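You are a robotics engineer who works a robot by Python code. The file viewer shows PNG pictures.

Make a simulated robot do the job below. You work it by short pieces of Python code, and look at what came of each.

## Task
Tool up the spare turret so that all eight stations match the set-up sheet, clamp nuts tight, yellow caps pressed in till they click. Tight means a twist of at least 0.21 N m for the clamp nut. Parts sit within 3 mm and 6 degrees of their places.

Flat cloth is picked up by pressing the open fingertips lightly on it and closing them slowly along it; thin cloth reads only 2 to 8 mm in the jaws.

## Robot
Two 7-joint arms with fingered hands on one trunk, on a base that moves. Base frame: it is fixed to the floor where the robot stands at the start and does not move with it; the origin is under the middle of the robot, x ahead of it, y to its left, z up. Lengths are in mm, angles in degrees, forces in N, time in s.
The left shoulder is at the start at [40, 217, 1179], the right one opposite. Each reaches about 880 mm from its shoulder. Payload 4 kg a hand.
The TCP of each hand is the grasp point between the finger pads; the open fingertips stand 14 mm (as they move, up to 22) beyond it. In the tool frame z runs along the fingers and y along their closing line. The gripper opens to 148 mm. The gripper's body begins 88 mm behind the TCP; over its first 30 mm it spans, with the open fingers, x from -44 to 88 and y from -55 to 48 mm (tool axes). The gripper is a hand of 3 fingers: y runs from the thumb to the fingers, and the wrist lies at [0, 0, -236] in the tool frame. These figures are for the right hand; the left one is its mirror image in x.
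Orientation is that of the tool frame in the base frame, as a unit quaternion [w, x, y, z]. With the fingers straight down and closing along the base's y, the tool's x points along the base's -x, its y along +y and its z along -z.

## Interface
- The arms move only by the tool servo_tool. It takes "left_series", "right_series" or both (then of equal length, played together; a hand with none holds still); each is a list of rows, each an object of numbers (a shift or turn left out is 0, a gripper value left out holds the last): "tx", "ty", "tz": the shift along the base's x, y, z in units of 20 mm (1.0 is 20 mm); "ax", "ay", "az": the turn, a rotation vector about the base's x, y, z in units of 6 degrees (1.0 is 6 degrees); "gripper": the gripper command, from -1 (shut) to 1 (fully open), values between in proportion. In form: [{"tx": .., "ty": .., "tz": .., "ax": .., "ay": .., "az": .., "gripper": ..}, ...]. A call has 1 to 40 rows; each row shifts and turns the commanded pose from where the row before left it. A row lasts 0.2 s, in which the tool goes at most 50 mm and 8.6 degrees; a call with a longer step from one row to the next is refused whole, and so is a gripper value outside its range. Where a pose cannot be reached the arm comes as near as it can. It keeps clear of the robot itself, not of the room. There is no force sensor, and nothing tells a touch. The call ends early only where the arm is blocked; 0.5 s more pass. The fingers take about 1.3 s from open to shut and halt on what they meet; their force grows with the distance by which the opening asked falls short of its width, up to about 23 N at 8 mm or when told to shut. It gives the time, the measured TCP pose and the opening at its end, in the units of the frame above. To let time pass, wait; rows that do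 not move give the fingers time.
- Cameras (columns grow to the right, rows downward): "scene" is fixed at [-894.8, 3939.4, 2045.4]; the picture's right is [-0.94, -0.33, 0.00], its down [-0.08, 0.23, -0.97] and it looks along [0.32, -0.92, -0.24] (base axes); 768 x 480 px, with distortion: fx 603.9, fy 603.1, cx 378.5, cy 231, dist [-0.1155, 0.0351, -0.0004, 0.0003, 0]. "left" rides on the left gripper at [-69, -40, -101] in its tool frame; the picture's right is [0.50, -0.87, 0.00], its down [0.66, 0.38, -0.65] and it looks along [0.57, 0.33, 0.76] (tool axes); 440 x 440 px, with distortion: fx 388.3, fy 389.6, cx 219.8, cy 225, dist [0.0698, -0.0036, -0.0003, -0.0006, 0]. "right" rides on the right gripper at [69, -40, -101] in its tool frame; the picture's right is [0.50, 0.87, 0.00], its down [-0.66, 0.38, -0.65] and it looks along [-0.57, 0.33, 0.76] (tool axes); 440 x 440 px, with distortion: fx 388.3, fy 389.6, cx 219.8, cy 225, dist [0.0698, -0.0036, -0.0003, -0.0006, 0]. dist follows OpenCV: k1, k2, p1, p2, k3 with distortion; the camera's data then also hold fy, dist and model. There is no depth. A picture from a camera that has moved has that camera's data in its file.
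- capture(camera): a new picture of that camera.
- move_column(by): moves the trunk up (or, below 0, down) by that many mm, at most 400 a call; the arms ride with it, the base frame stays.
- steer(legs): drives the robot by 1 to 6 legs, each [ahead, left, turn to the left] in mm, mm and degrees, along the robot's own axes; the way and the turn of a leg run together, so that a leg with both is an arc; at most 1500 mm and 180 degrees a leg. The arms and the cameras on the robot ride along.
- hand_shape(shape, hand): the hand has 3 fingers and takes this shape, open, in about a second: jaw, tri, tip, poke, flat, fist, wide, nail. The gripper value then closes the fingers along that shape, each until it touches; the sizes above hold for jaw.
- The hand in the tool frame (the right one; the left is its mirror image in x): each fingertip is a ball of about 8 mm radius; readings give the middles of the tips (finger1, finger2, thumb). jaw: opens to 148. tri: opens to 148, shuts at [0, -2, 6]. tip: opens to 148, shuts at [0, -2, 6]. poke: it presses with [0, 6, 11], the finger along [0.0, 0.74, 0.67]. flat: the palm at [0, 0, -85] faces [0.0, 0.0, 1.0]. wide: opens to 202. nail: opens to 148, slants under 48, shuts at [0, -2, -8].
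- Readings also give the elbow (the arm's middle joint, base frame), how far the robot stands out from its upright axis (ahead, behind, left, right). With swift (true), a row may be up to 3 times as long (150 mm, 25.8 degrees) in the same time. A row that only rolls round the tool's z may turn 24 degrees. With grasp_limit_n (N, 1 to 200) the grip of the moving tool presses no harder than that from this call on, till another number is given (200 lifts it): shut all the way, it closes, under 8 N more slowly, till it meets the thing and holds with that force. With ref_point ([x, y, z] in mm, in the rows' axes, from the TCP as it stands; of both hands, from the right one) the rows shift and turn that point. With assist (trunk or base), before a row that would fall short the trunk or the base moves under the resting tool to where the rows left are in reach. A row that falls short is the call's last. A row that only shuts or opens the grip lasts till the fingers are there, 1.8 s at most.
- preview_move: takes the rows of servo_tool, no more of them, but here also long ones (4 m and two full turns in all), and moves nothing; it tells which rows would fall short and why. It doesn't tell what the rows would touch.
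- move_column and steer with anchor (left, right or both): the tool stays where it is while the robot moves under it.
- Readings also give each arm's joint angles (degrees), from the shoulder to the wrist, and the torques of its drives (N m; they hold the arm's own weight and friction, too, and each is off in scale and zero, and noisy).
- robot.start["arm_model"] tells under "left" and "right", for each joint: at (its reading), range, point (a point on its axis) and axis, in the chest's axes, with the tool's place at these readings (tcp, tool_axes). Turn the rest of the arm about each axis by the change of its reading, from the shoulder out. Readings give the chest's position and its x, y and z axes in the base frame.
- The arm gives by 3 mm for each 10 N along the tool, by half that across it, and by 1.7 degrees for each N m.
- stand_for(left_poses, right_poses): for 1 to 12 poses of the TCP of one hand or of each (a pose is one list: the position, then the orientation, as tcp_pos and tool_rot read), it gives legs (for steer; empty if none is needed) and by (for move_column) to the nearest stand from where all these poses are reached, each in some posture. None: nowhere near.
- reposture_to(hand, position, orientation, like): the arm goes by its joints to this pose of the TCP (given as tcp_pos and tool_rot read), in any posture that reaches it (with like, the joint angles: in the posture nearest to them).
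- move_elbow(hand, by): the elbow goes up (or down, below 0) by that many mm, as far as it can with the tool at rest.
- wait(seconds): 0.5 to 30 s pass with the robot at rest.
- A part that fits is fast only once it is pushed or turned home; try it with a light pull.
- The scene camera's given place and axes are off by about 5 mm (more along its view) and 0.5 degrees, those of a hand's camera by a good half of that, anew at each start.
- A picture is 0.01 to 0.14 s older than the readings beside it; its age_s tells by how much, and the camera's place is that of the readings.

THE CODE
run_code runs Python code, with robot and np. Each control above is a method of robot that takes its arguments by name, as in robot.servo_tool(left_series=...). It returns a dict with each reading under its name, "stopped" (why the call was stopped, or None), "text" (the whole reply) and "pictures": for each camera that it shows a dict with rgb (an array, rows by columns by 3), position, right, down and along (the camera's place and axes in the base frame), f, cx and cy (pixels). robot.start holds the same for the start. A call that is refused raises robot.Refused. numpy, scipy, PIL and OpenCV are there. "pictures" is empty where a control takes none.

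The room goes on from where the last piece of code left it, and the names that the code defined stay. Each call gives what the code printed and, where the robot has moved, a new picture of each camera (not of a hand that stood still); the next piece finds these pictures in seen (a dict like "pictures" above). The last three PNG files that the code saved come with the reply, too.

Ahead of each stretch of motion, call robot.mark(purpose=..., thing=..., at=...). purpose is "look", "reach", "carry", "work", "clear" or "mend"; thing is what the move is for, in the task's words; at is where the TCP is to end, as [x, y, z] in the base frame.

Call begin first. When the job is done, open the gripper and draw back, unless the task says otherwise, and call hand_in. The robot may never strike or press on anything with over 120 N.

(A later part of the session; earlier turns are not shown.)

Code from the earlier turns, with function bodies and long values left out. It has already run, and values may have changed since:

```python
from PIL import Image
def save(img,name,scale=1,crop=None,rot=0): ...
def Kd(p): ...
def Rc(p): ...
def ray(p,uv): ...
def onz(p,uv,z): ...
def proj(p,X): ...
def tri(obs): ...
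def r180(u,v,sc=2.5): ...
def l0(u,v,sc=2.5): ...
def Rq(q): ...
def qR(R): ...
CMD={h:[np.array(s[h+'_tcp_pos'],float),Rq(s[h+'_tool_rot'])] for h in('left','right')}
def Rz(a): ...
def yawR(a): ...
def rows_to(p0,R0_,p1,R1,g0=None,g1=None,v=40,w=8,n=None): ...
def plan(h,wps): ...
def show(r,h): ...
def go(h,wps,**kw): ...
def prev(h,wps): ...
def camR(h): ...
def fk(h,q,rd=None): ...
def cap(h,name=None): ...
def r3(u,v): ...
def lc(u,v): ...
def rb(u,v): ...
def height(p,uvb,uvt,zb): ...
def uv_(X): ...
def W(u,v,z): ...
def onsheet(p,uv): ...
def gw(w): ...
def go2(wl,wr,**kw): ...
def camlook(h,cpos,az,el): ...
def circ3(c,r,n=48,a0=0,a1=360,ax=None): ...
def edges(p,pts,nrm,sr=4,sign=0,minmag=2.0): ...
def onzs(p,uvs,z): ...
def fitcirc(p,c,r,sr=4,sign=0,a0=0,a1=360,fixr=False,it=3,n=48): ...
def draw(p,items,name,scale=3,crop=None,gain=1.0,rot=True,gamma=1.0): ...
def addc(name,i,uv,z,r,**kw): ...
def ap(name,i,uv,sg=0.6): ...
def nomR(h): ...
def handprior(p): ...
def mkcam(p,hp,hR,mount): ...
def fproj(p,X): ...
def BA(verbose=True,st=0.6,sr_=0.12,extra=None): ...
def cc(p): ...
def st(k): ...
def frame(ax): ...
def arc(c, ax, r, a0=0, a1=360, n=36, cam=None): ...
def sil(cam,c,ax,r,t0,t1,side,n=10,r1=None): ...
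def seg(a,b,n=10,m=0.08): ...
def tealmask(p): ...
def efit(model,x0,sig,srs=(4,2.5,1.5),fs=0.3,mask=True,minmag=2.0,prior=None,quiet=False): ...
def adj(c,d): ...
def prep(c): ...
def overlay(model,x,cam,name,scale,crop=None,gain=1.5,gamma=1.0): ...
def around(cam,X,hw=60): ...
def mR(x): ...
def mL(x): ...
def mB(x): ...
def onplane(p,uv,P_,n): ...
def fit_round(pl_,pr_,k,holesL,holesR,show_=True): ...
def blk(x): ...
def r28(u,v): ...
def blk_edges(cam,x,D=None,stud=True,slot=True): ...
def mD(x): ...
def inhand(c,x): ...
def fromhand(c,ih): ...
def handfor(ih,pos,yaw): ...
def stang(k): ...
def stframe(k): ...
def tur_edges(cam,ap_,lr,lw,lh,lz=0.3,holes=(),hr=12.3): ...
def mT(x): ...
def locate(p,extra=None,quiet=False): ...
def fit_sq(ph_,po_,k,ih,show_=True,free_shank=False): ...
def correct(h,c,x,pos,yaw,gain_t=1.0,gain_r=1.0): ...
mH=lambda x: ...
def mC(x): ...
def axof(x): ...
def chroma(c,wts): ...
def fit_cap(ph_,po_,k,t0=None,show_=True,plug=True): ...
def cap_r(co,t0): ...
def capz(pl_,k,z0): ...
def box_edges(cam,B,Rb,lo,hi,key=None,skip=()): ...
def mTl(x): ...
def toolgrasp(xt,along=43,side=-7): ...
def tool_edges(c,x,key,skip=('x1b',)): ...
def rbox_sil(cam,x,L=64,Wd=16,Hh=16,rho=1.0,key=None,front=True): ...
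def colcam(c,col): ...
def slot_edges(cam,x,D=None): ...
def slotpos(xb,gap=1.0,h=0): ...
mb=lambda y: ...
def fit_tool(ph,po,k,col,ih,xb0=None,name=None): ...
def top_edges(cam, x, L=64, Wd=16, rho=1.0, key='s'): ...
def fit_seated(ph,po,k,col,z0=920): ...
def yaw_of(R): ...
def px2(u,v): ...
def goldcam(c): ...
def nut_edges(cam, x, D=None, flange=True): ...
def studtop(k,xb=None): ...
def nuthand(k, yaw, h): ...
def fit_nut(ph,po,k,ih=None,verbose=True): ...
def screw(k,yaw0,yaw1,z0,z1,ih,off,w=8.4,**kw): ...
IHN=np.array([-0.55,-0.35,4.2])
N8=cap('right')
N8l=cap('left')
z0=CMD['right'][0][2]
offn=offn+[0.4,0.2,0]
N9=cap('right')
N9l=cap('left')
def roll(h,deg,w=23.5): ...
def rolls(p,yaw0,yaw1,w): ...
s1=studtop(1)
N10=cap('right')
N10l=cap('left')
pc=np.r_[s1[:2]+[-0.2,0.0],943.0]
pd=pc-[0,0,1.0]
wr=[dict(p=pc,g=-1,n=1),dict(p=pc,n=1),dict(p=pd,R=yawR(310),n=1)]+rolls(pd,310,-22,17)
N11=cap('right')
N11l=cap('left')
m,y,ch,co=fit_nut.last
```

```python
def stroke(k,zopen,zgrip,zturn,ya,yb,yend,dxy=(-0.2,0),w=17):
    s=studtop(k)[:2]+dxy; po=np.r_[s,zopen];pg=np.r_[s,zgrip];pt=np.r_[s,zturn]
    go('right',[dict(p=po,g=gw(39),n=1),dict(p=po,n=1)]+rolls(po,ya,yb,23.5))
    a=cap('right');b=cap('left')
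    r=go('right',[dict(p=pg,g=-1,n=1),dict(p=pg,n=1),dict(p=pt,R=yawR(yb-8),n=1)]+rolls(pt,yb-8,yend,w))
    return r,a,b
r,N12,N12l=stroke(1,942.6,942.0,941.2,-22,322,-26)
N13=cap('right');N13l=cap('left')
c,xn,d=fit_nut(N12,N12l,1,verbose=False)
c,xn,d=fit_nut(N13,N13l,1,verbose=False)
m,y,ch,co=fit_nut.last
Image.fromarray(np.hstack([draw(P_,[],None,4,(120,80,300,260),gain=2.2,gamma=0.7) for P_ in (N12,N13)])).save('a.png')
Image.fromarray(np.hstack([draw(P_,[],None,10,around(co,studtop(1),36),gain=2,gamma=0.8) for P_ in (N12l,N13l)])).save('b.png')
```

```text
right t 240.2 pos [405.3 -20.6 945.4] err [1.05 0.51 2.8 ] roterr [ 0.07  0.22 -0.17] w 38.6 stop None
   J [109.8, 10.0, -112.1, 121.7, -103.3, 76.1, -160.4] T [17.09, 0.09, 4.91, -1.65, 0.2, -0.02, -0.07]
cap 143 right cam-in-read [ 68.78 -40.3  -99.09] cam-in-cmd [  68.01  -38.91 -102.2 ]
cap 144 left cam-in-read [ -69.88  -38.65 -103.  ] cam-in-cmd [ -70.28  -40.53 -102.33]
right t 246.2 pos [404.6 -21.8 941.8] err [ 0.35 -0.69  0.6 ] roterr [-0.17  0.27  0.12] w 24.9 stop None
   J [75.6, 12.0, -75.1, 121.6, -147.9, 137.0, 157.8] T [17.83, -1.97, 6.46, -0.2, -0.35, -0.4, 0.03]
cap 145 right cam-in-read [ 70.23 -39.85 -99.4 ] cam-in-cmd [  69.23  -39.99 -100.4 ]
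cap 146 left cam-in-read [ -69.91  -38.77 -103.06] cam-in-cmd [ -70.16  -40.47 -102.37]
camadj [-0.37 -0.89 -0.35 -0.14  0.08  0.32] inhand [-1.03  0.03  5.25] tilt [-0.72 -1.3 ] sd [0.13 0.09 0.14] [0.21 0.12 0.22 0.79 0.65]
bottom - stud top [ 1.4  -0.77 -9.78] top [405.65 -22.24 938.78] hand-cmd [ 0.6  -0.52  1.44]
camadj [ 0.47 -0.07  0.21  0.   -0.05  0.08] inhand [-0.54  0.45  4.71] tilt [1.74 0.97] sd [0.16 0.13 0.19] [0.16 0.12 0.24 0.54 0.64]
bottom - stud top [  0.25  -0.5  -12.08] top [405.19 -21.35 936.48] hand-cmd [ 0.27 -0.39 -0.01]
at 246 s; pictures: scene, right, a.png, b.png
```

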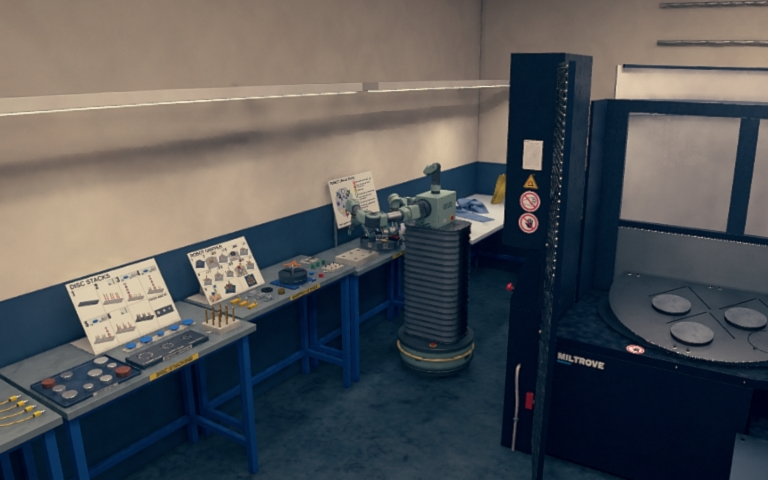

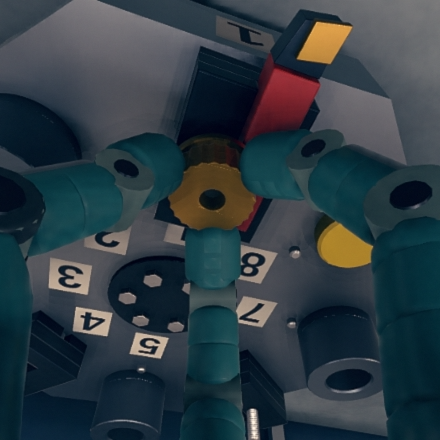

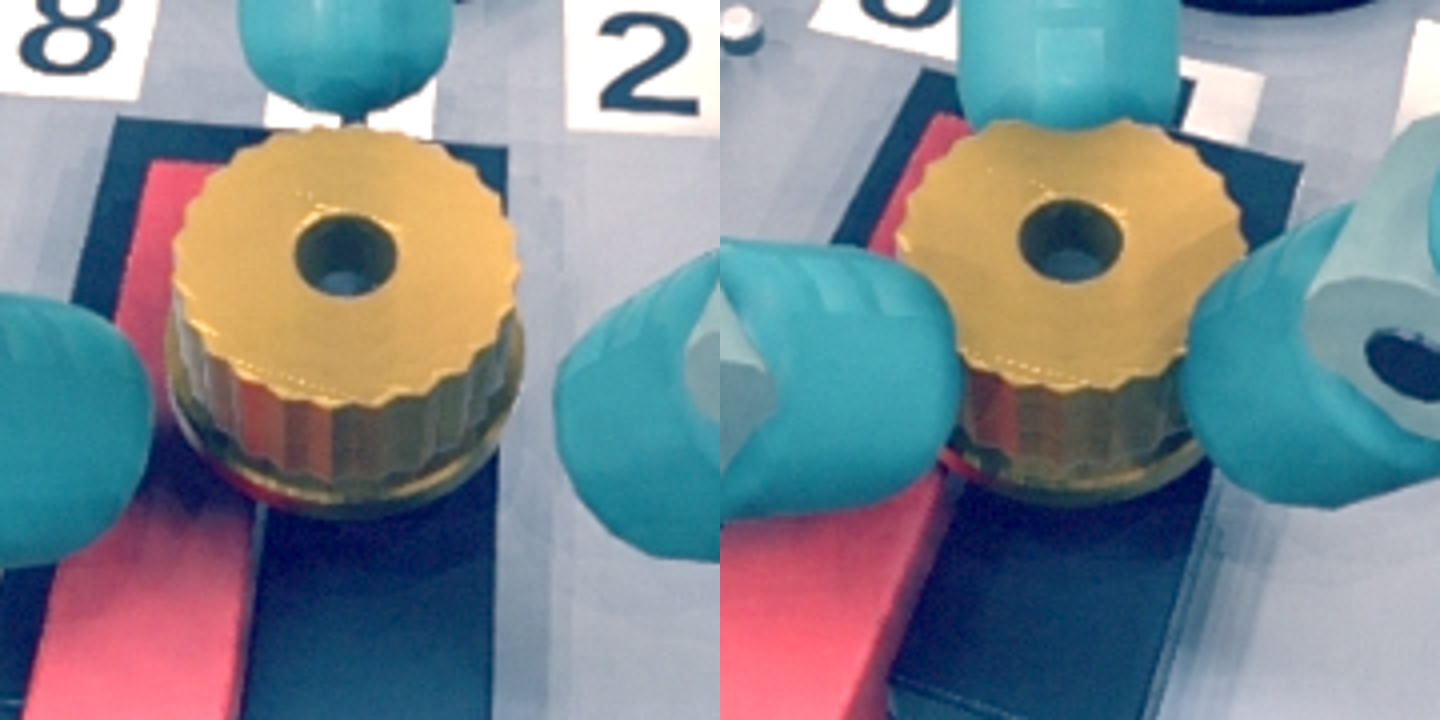

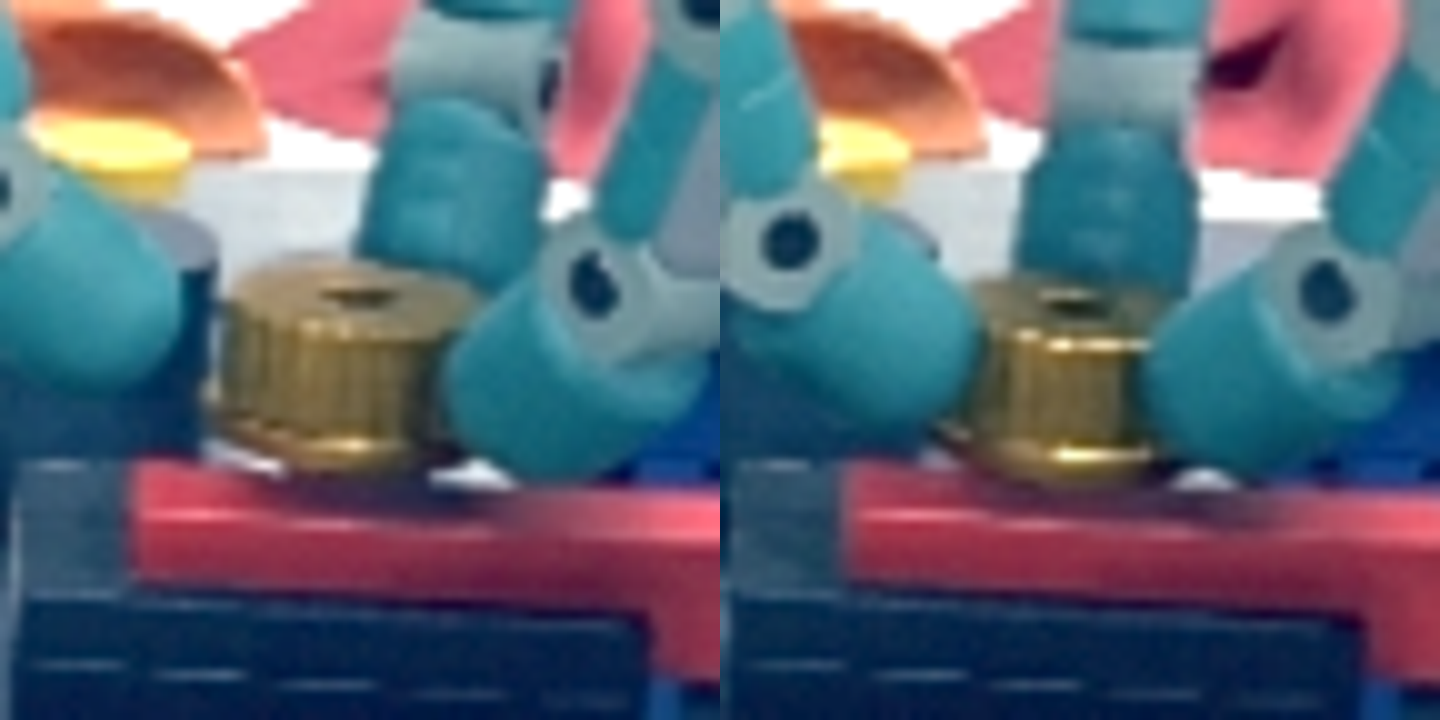

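```python
r,N14,N14l=stroke(1,942.3,941.6,941.0,-26,322,150,dxy=(-0.4,0.1))
N15=cap('right');N15l=cap('left')
print([k for k in r.keys() if 'torq' in k])
Image.fromarray(np.hstack([draw(P_,[],None,4,(120,80,300,260),gain=2.2,gamma=0.7) for P_ in (N14,N15)])).save('a.png')
Image.fromarray(np.hstack([draw(P_,[],None,10,around(co,studtop(1),36),gain=2,gamma=0.8) for P_ in (N14l,N15l)])).save('b.png')
cq=robot.capture(camera='right'); print(list(cq.keys())); print(cq['text'])
```

```text
right t 250.2 pos [405.6 -20.6 944.2] err [1.55 0.41 1.9 ] roterr [-0.07  0.15  0.08] w 40.8 stop None
   J [110.3, 9.7, -112.4, 121.8, -103.0, 75.6, -160.1] T [16.93, 0.19, 4.93, -1.55, 0.17, -0.06, -0.09]
cap 147 right cam-in-read [ 72.01 -39.78 -99.31] cam-in-cmd [  70.87  -38.35 -101.4 ]
cap 148 left cam-in-read [ -69.83  -38.74 -103.  ] cam-in-cmd [ -70.21  -40.49 -102.28]
right t 254.2 pos [405.1 -20.6 942.2] err [1.05 0.41 1.2 ] roterr [ 0.03  0.11 -0.02] w 26.4 stop None
   J [96.4, 13.4, -97.5, 121.9, -117.9, 97.9, 5.0] T [16.79, -1.73, 7.07, -0.43, 0.35, -0.48, 0.02]
cap 149 right cam-in-read [  67.6   -37.73 -100.45] cam-in-cmd [  68.51  -38.64 -101.5 ]
cap 150 left cam-in-read [ -69.83  -38.74 -103.  ] cam-in-cmd [ -69.88  -40.45 -102.21]
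['left_joint torques', 'right_joint torques']
['stopped', 'text', 'taken', 'pictures']
taken
at 254 s; pictures: scene, right, a.png, b.png
```

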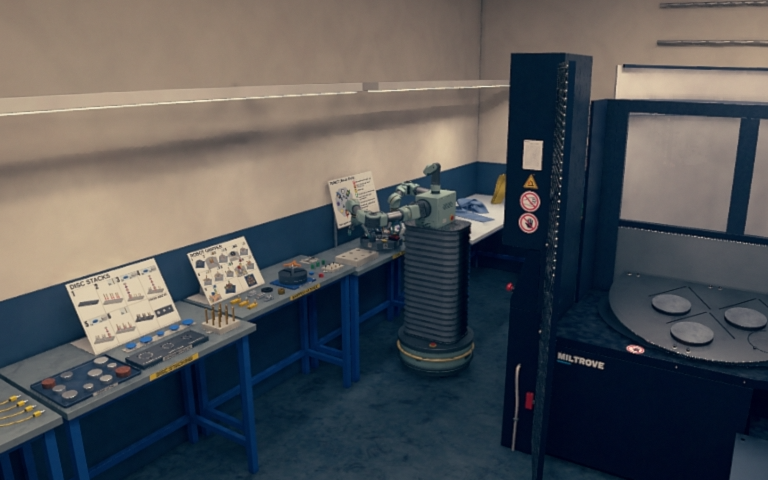

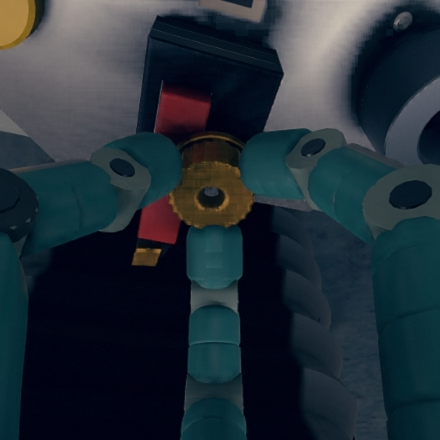

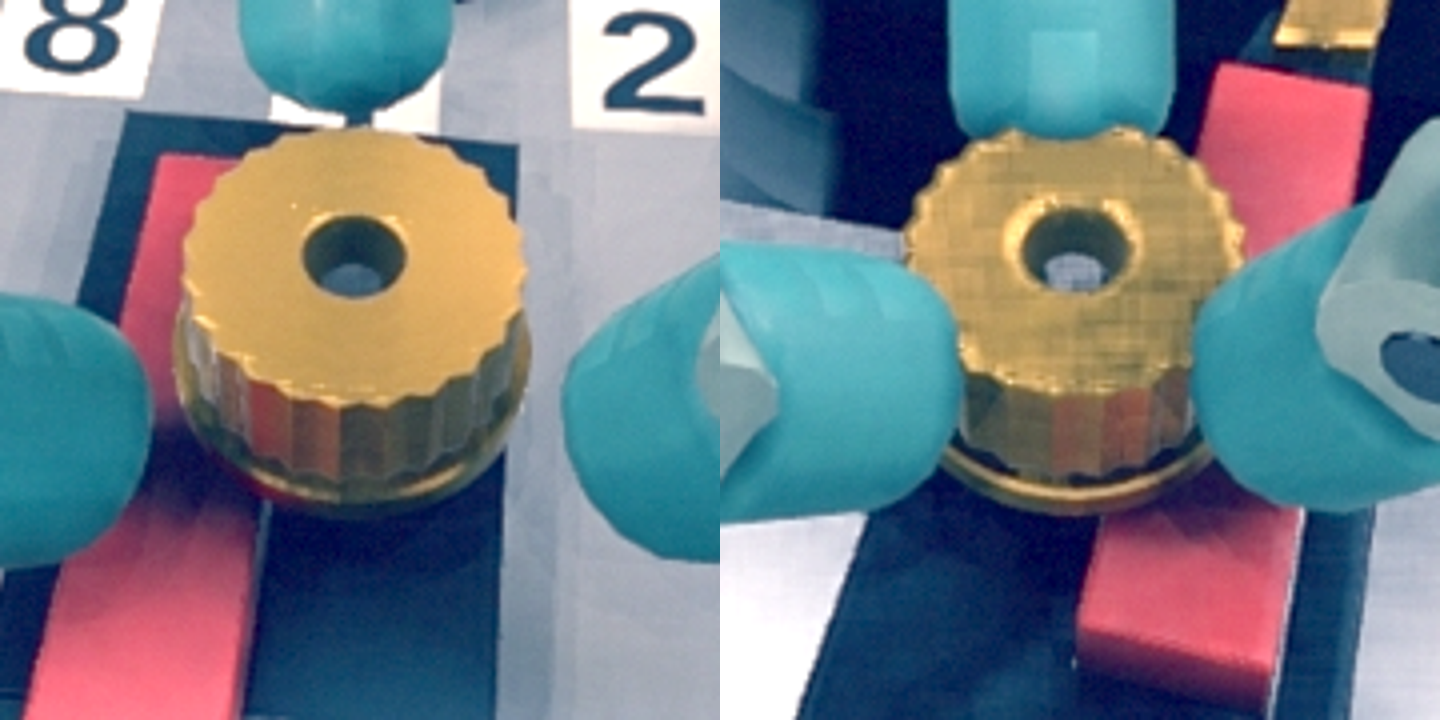

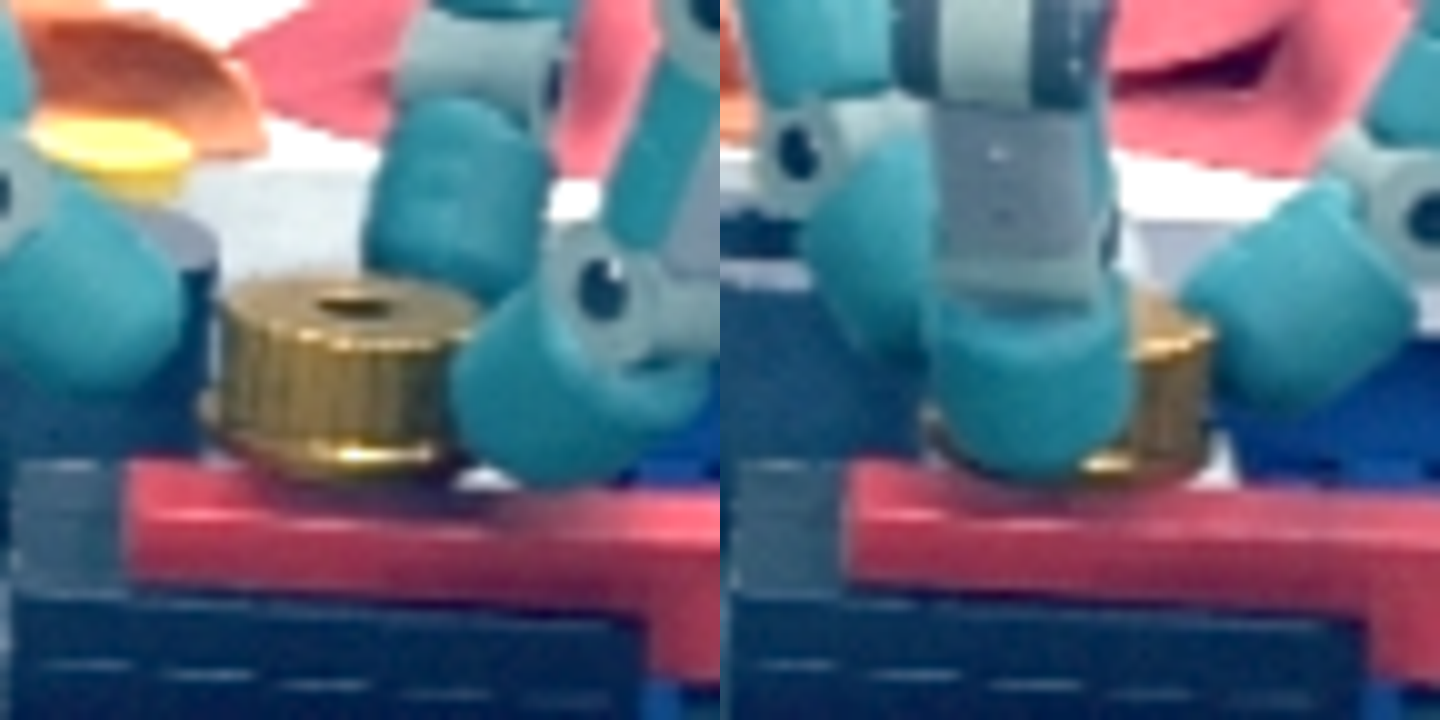

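```python
pt=CMD['right'][0]
r=go('right',[dict(p=pt-[0,0,.4],R=yawR(142),n=1)]+rolls(pt-[0,0,.4],142,65,13))
N16=cap('right');N16l=cap('left')
Image.fromarray(np.hstack([draw(P_,[],None,4,(120,80,300,260),gain=2.2,gamma=0.7) for P_ in (N15,N16)])).save('a.png')
Image.fromarray(np.hstack([draw(P_,[],None,10,around(co,studtop(1),36),gain=2,gamma=0.8) for P_ in (N15l,N16l)])).save('b.png')
```

```text
right t 256.2 pos [405.  -20.9 941.7] err [0.95 0.11 1.1 ] roterr [ 0.06 -0.1   0.09] w 26.5 stop None
   J [86.3, 13.8, -86.9, 122.0, -130.2, 114.8, 81.8] T [17.91, -0.21, 7.17, -0.42, -0.41, -0.51, 0.02]
cap 151 right cam-in-read [ 69.62 -36.92 -99.78] cam-in-cmd [  69.23  -37.74 -100.8 ]
cap 152 left cam-in-read [ -69.79  -38.71 -103.09] cam-in-cmd [ -70.08  -40.31 -102.39]
at 256 s; pictures: scene, right, a.png, b.png
```

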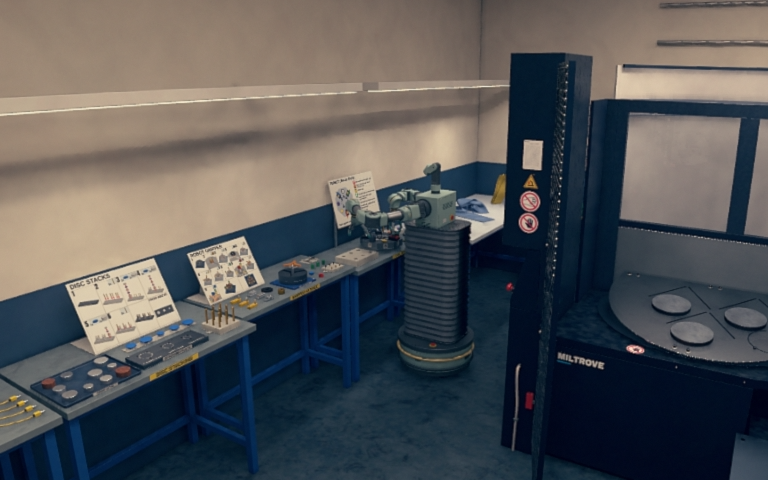

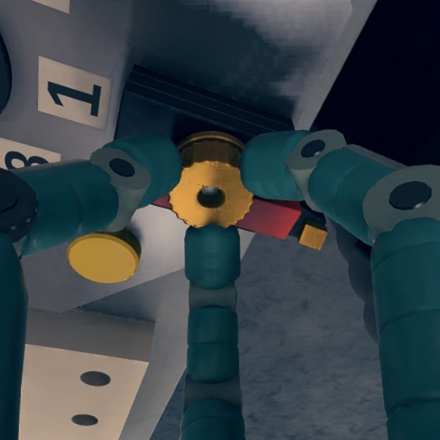

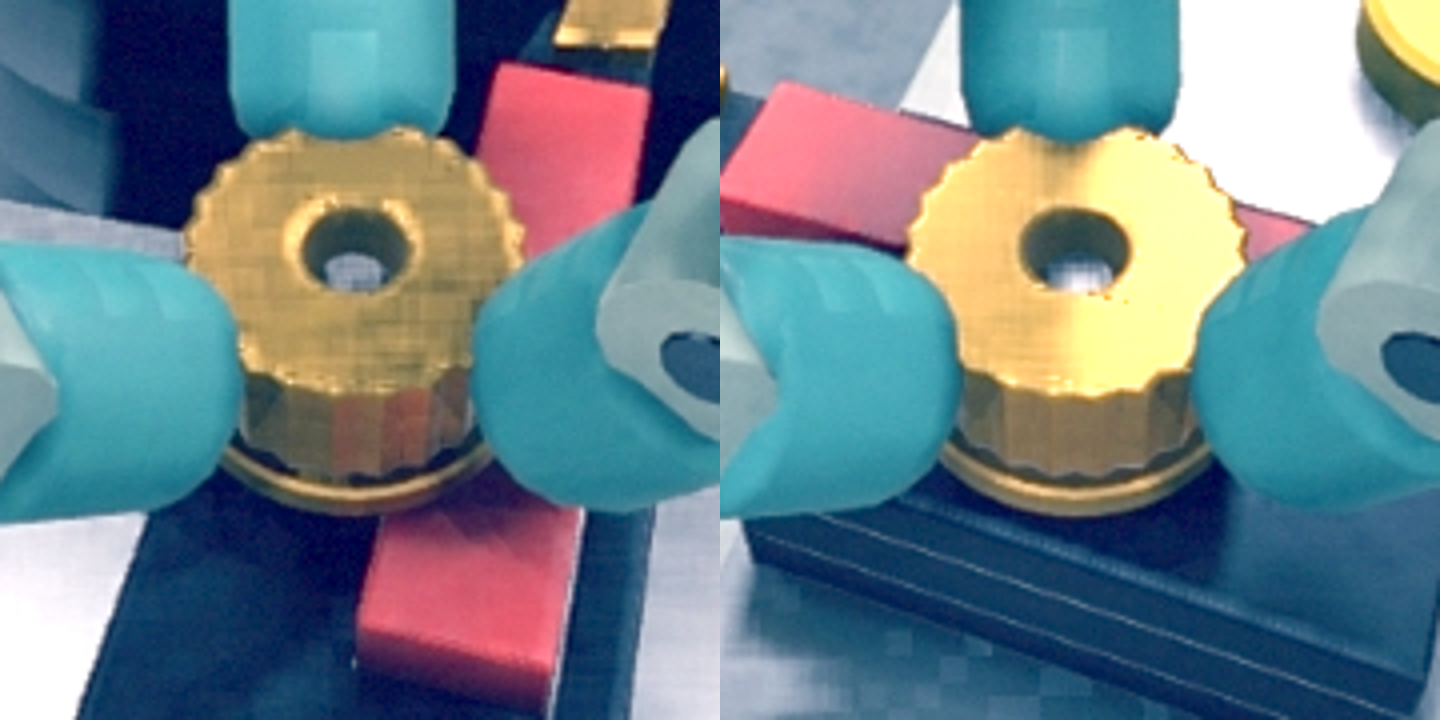

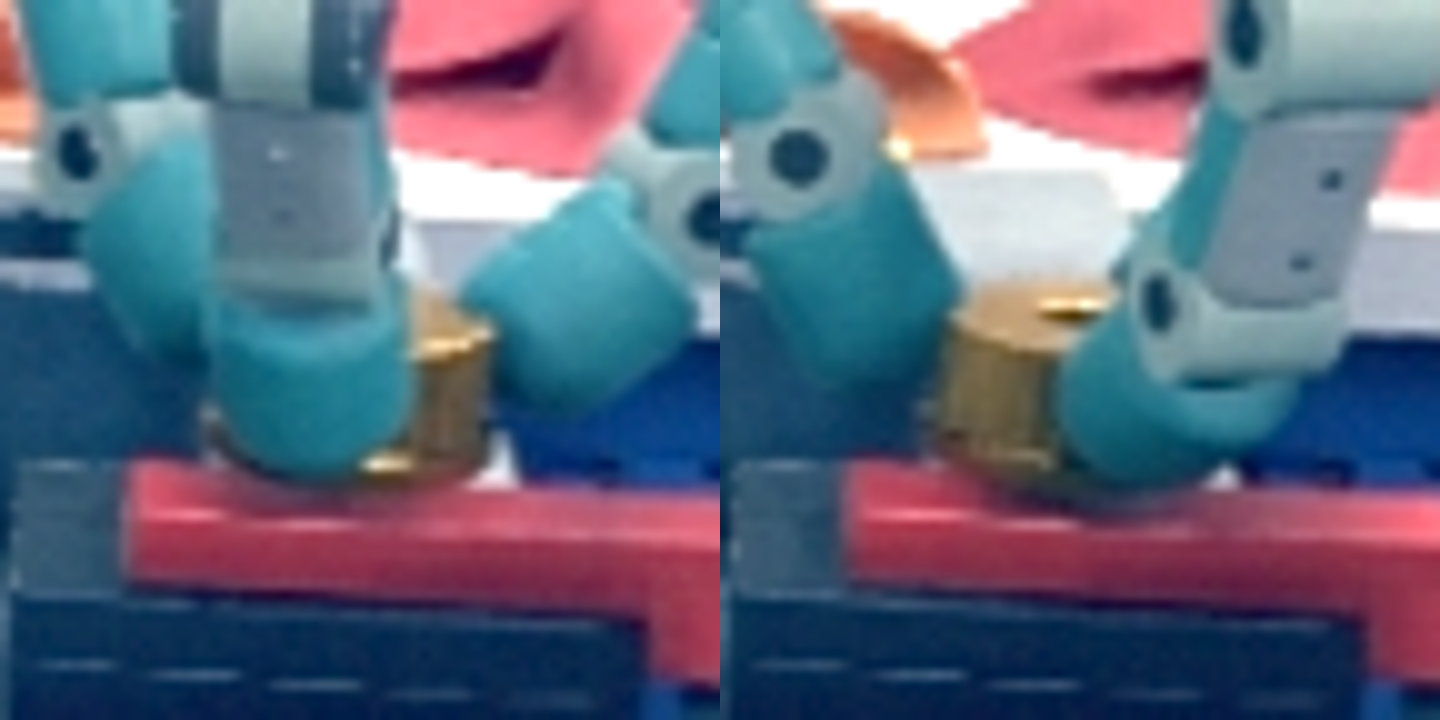

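```python
pt=CMD['right'][0]
r=go('right',rolls(pt,65,-28,13.5))
N17=cap('right');N17l=cap('left')
Image.fromarray(np.hstack([draw(P_,[],None,4,(120,80,300,260),gain=2.2,gamma=0.7) for P_ in (N16,N17)])).save('a.png')
Image.fromarray(np.hstack([draw(P_,[],None,10,around(co,studtop(1),36),gain=2,gamma=0.8) for P_ in (N13l,N17l)])).save('b.png')
```

```text
right t 258.3 pos [405.1 -20.2 941.7] err [1.05 0.81 1.1 ] roterr [-0.03  0.36  0.12] w 26.5 stop None
   J [74.9, 11.9, -74.5, 121.7, -149.1, 138.0, 159.0] T [16.77, -1.87, 5.68, 0.84, 0.55, 0.18, -0.06]
cap 153 right cam-in-read [  71.14  -40.74 -100.18] cam-in-cmd [  69.97  -39.35 -101.8 ]
cap 154 left cam-in-read [ -69.83  -38.74 -103.  ] cam-in-cmd [ -70.16  -40.58 -102.29]
at 258 s; pictures: scene, right, a.png, b.png
```

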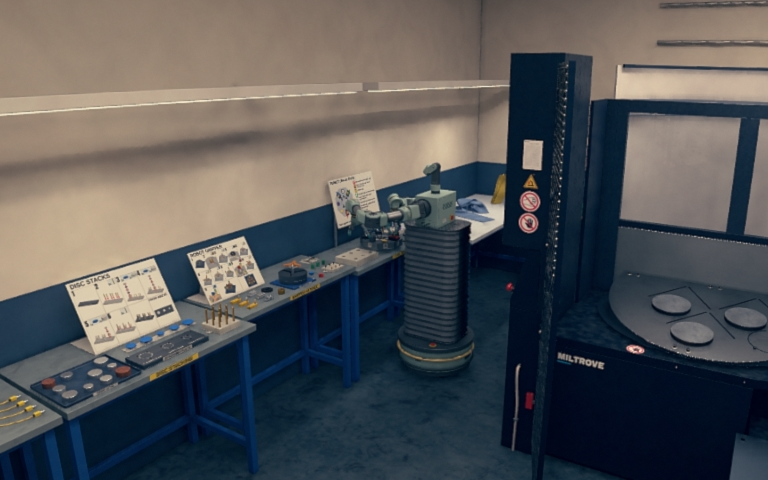

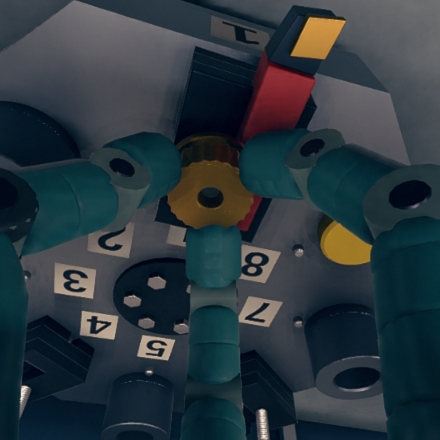

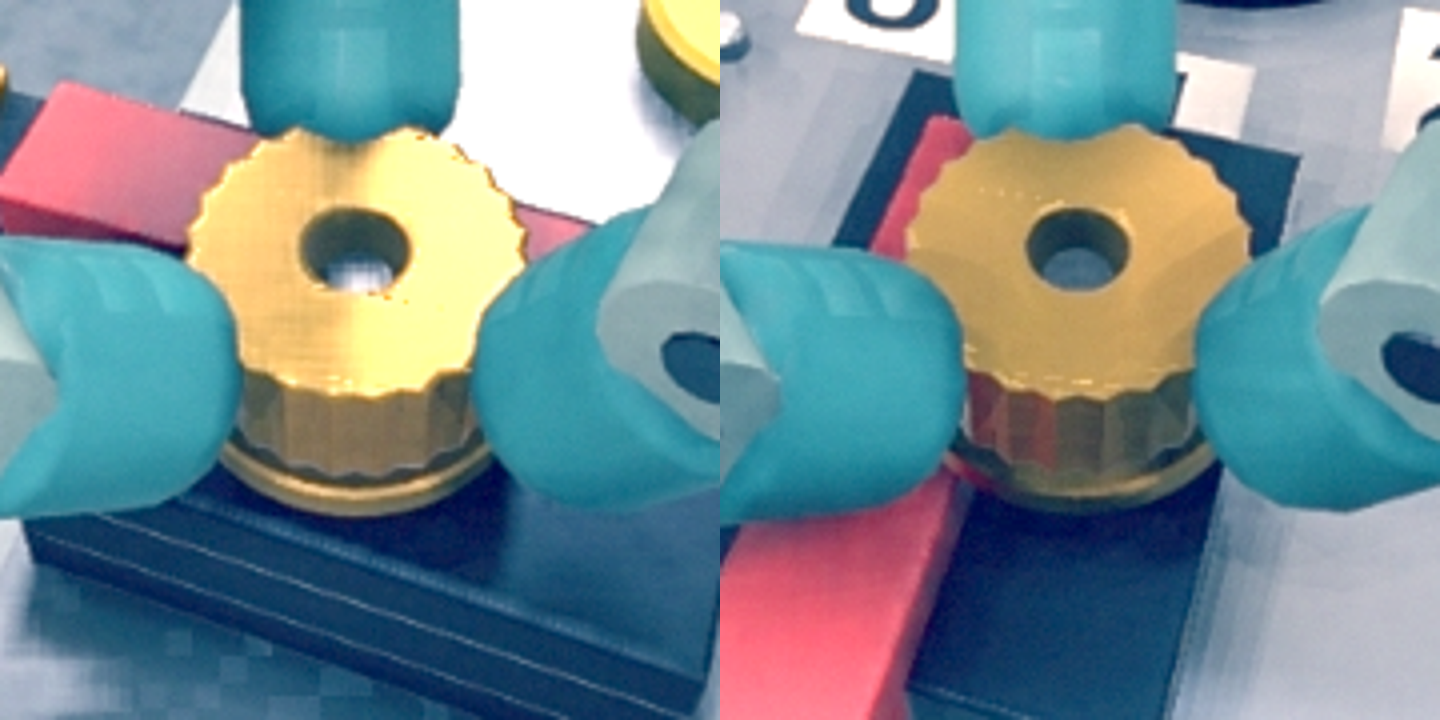

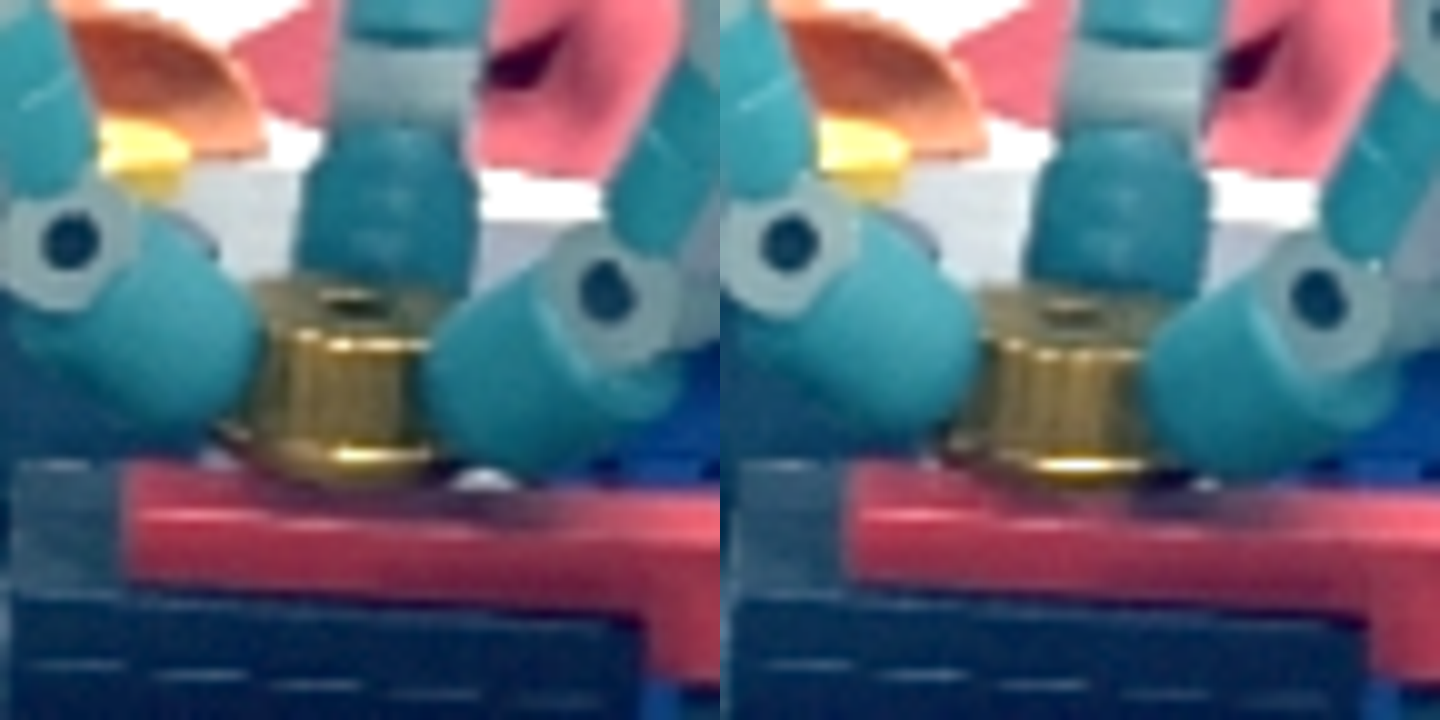

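```python
r,N18,N18l=stroke(1,941.6,940.2,940.0,-28,322,200,dxy=(-0.4,0.1),w=14)
N19=cap('right');N19l=cap('left')
Image.fromarray(np.hstack([draw(P_,[],None,4,(120,80,300,260),gain=2.2,gamma=0.7) for P_ in (N18,N19)])).save('a.png')
Image.fromarray(np.hstack([draw(P_,[],None,10,around(co,studtop(1),36),gain=2,gamma=0.8) for P_ in (N18l,N19l)])).save('b.png')
```

```text
right t 262.3 pos [406.1 -19.9 942.7] err [2.05 1.11 1.1 ] roterr [-0.18  0.18 -0.17] w 39.4 stop None
   J [110.2, 9.6, -112.1, 121.6, -102.9, 75.9, -160.2] T [17.01, 0.41, 4.81, -1.77, 0.16, -0.08, -0.09]
cap 155 right cam-in-read [ 70.06 -40.84 -99.28] cam-in-cmd [  69.19  -38.06 -100.6 ]
cap 156 left cam-in-read [ -69.83  -38.74 -103.  ] cam-in-cmd [ -70.21  -40.49 -102.28]
right t 265.3 pos [404.8 -20.5 940.6] err [0.75 0.51 0.6 ] roterr [ 0.3   0.29 -0.08] w 24.4 stop None
   J [101.6, 12.5, -103.2, 121.7, -112.0, 89.2, -42.2] T [17.31, 0.34, 6.52, -0.69, 0.43, -0.1, 0.06]
cap 157 right cam-in-read [ 68.26 -39.52 -98.74] cam-in-cmd [ 69.48 -39.   -99.4 ]
cap 158 left cam-in-read [ -69.91  -38.77 -103.06] cam-in-cmd [ -70.12  -40.67 -102.29]
at 265 s; pictures: scene, right, a.png, b.png
```

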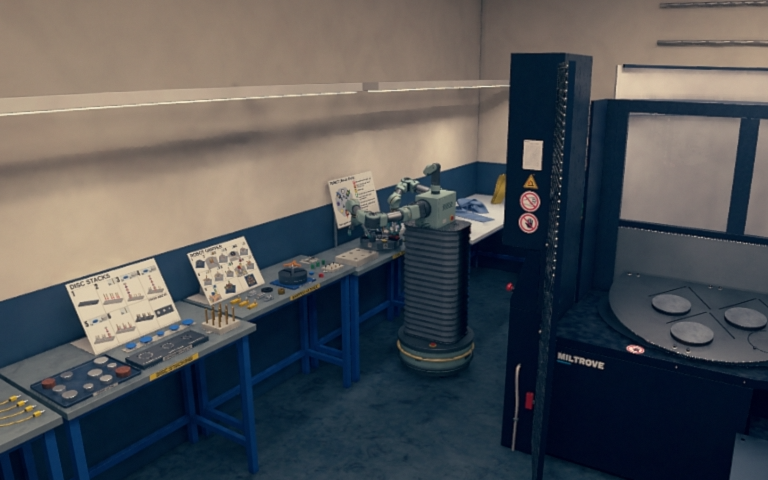

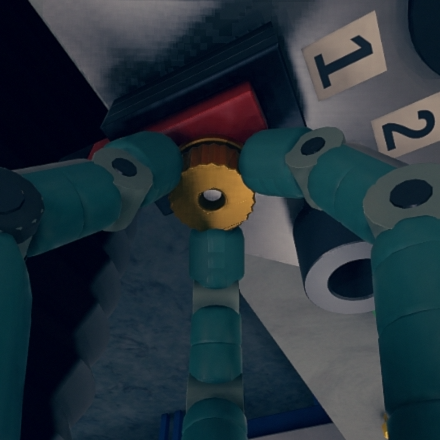

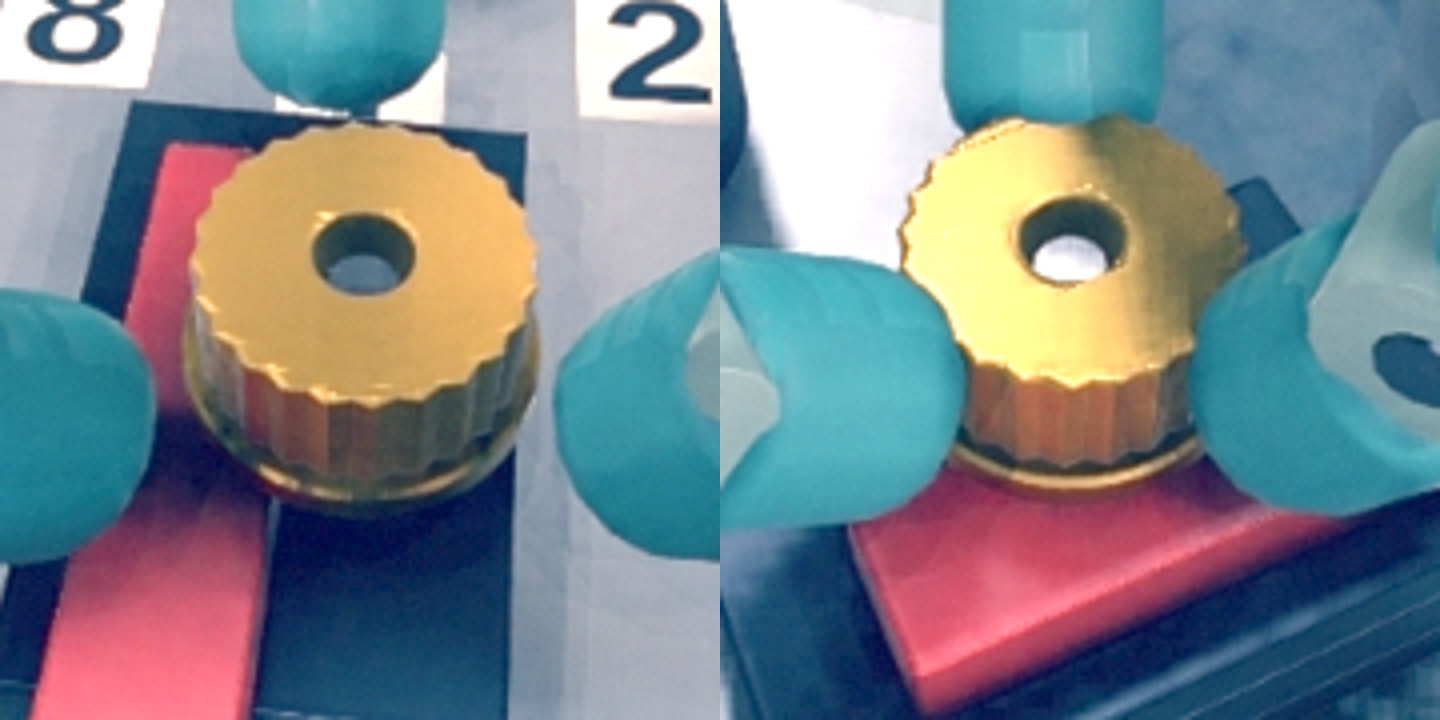

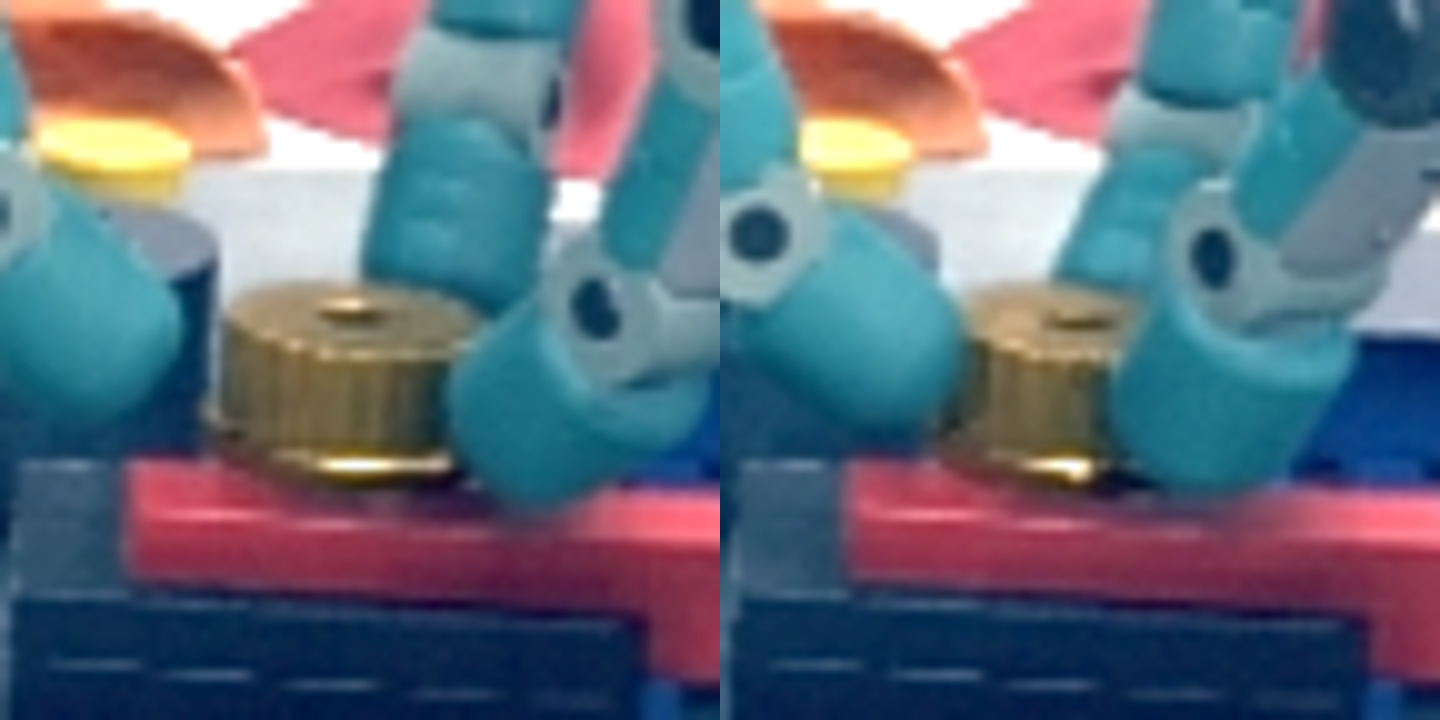

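```python
pt=CMD['right'][0]
r=go('right',rolls(pt,200,145,11))
N20=cap('right');N20l=cap('left')
Image.fromarray(np.hstack([draw(P_,[],None,4,(120,80,300,260),gain=2.2,gamma=0.7) for P_ in (N19,N20)])).save('a.png')
Image.fromarray(np.hstack([draw(P_,[],None,10,around(co,studtop(1),36),gain=2,gamma=0.8) for P_ in (N19l,N20l)])).save('b.png')
```

```text
right t 267.0 pos [404.3 -20.  940.9] err [0.25 1.01 0.9 ] roterr [0.07 0.22 0.09] w 24.1 stop None
   J [95.0, 13.4, -97.0, 121.6, -119.3, 98.9, 9.3] T [17.63, -0.76, 6.53, -1.13, 0.08, -0.21, 0.15]
cap 159 right cam-in-read [ 68.37 -39.94 -99.01] cam-in-cmd [ 68.31 -41.13 -99.6 ]
cap 160 left cam-in-read [ -69.79  -38.71 -103.09] cam-in-cmd [ -70.21  -40.49 -102.28]
at 267 s; pictures: scene, right, a.png, b.png
```

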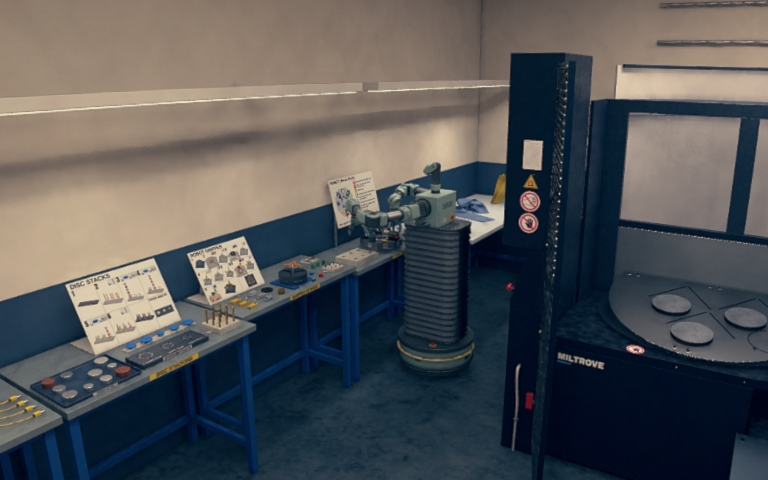

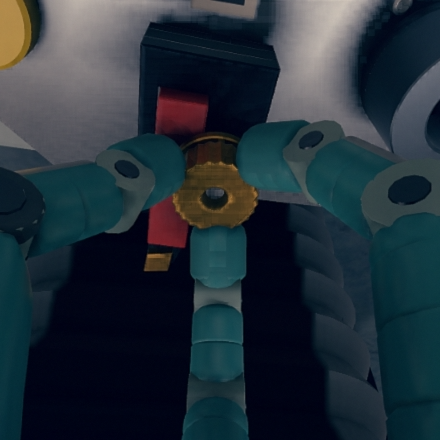

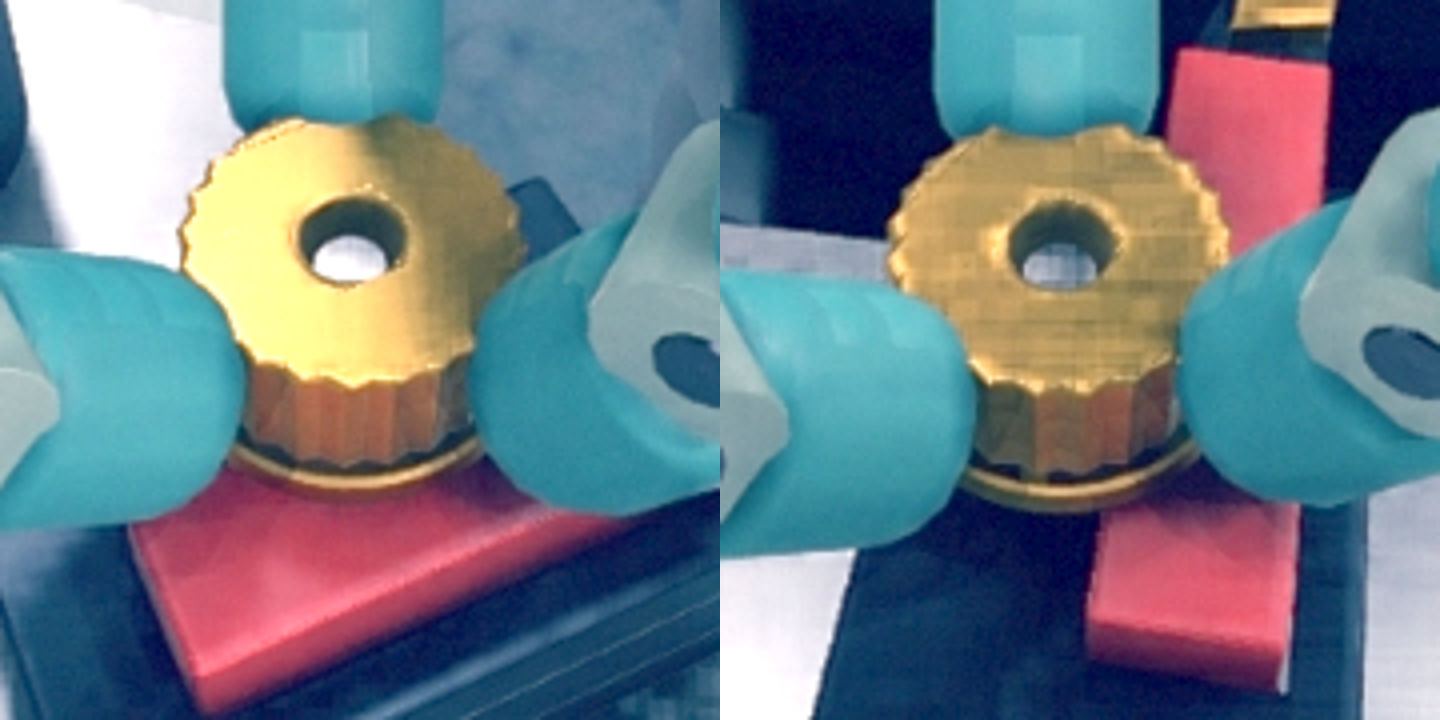

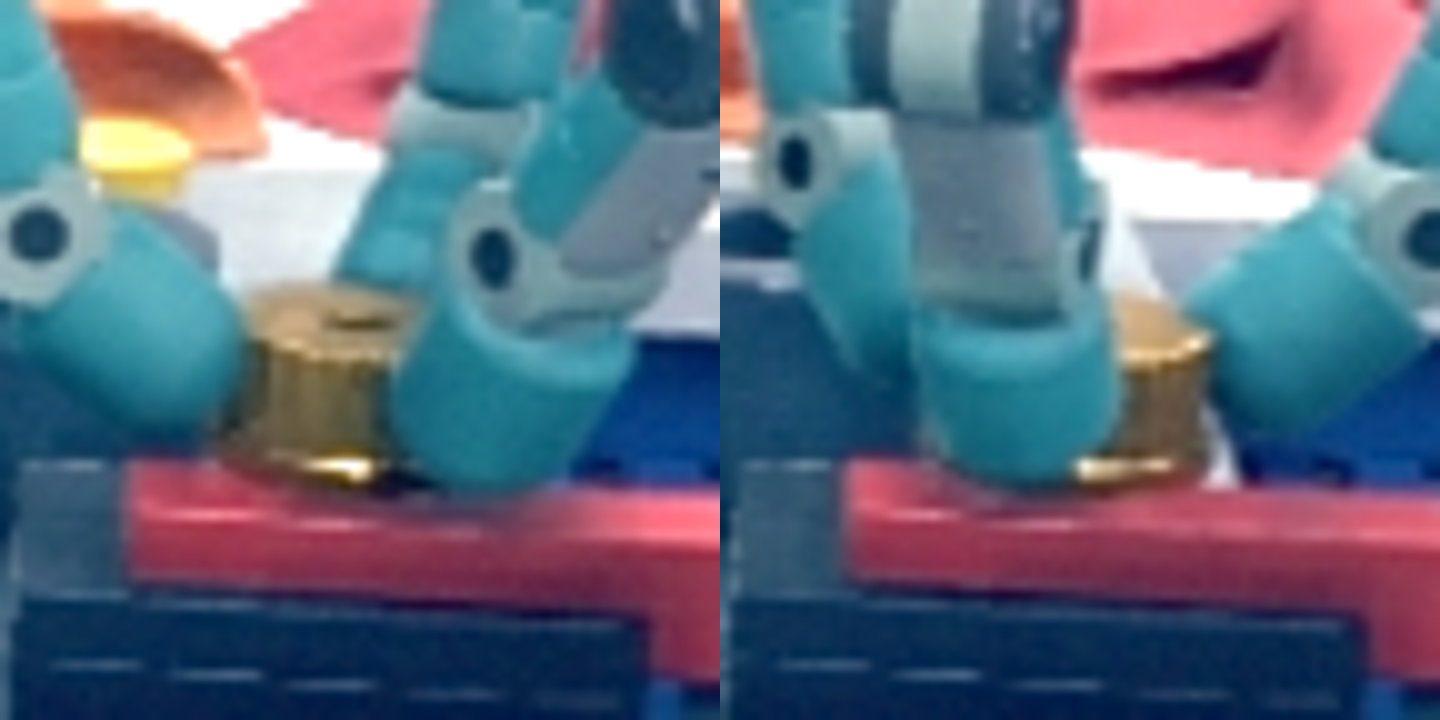

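```python
r=go('right',rolls(pt,145,110,7),grasp_limit_n=200)
N21=cap('right');N21l=cap('left')
print(r['right_fingertips'])
Image.fromarray(np.hstack([draw(P_,[],None,4,(120,80,300,260),gain=2.2,gamma=0.7) for P_ in (N20,N21)])).save('a.png')
Image.fromarray(np.hstack([draw(P_,[],None,10,around(co,studtop(1),36),gain=2,gamma=0.8) for P_ in (N20l,N21l)])).save('b.png')
```

```text
right t 268.6 pos [407.2 -22.7 941.1] err [ 3.15 -1.69  1.1 ] roterr [-0.03  0.16  0.04] w 23.8 stop None
   J [91.5, 13.8, -93.1, 121.7, -123.5, 105.2, 41.5] T [16.89, -1.81, 7.09, 0.14, 0.71, -0.55, 0.3]
cap 161 right cam-in-read [ 66.99 -37.   -99.64] cam-in-cmd [  69.67  -39.71 -100.6 ]
cap 162 left cam-in-read [ -69.31  -39.43 -101.99] cam-in-cmd [ -69.8   -40.86 -102.06]
[[17.1, 5.4, 5.3], [-14.6, 13.4, 6.1], [-0.2, -18.1, 4.7]]
at 269 s; pictures: scene, right, a.png, b.png
```

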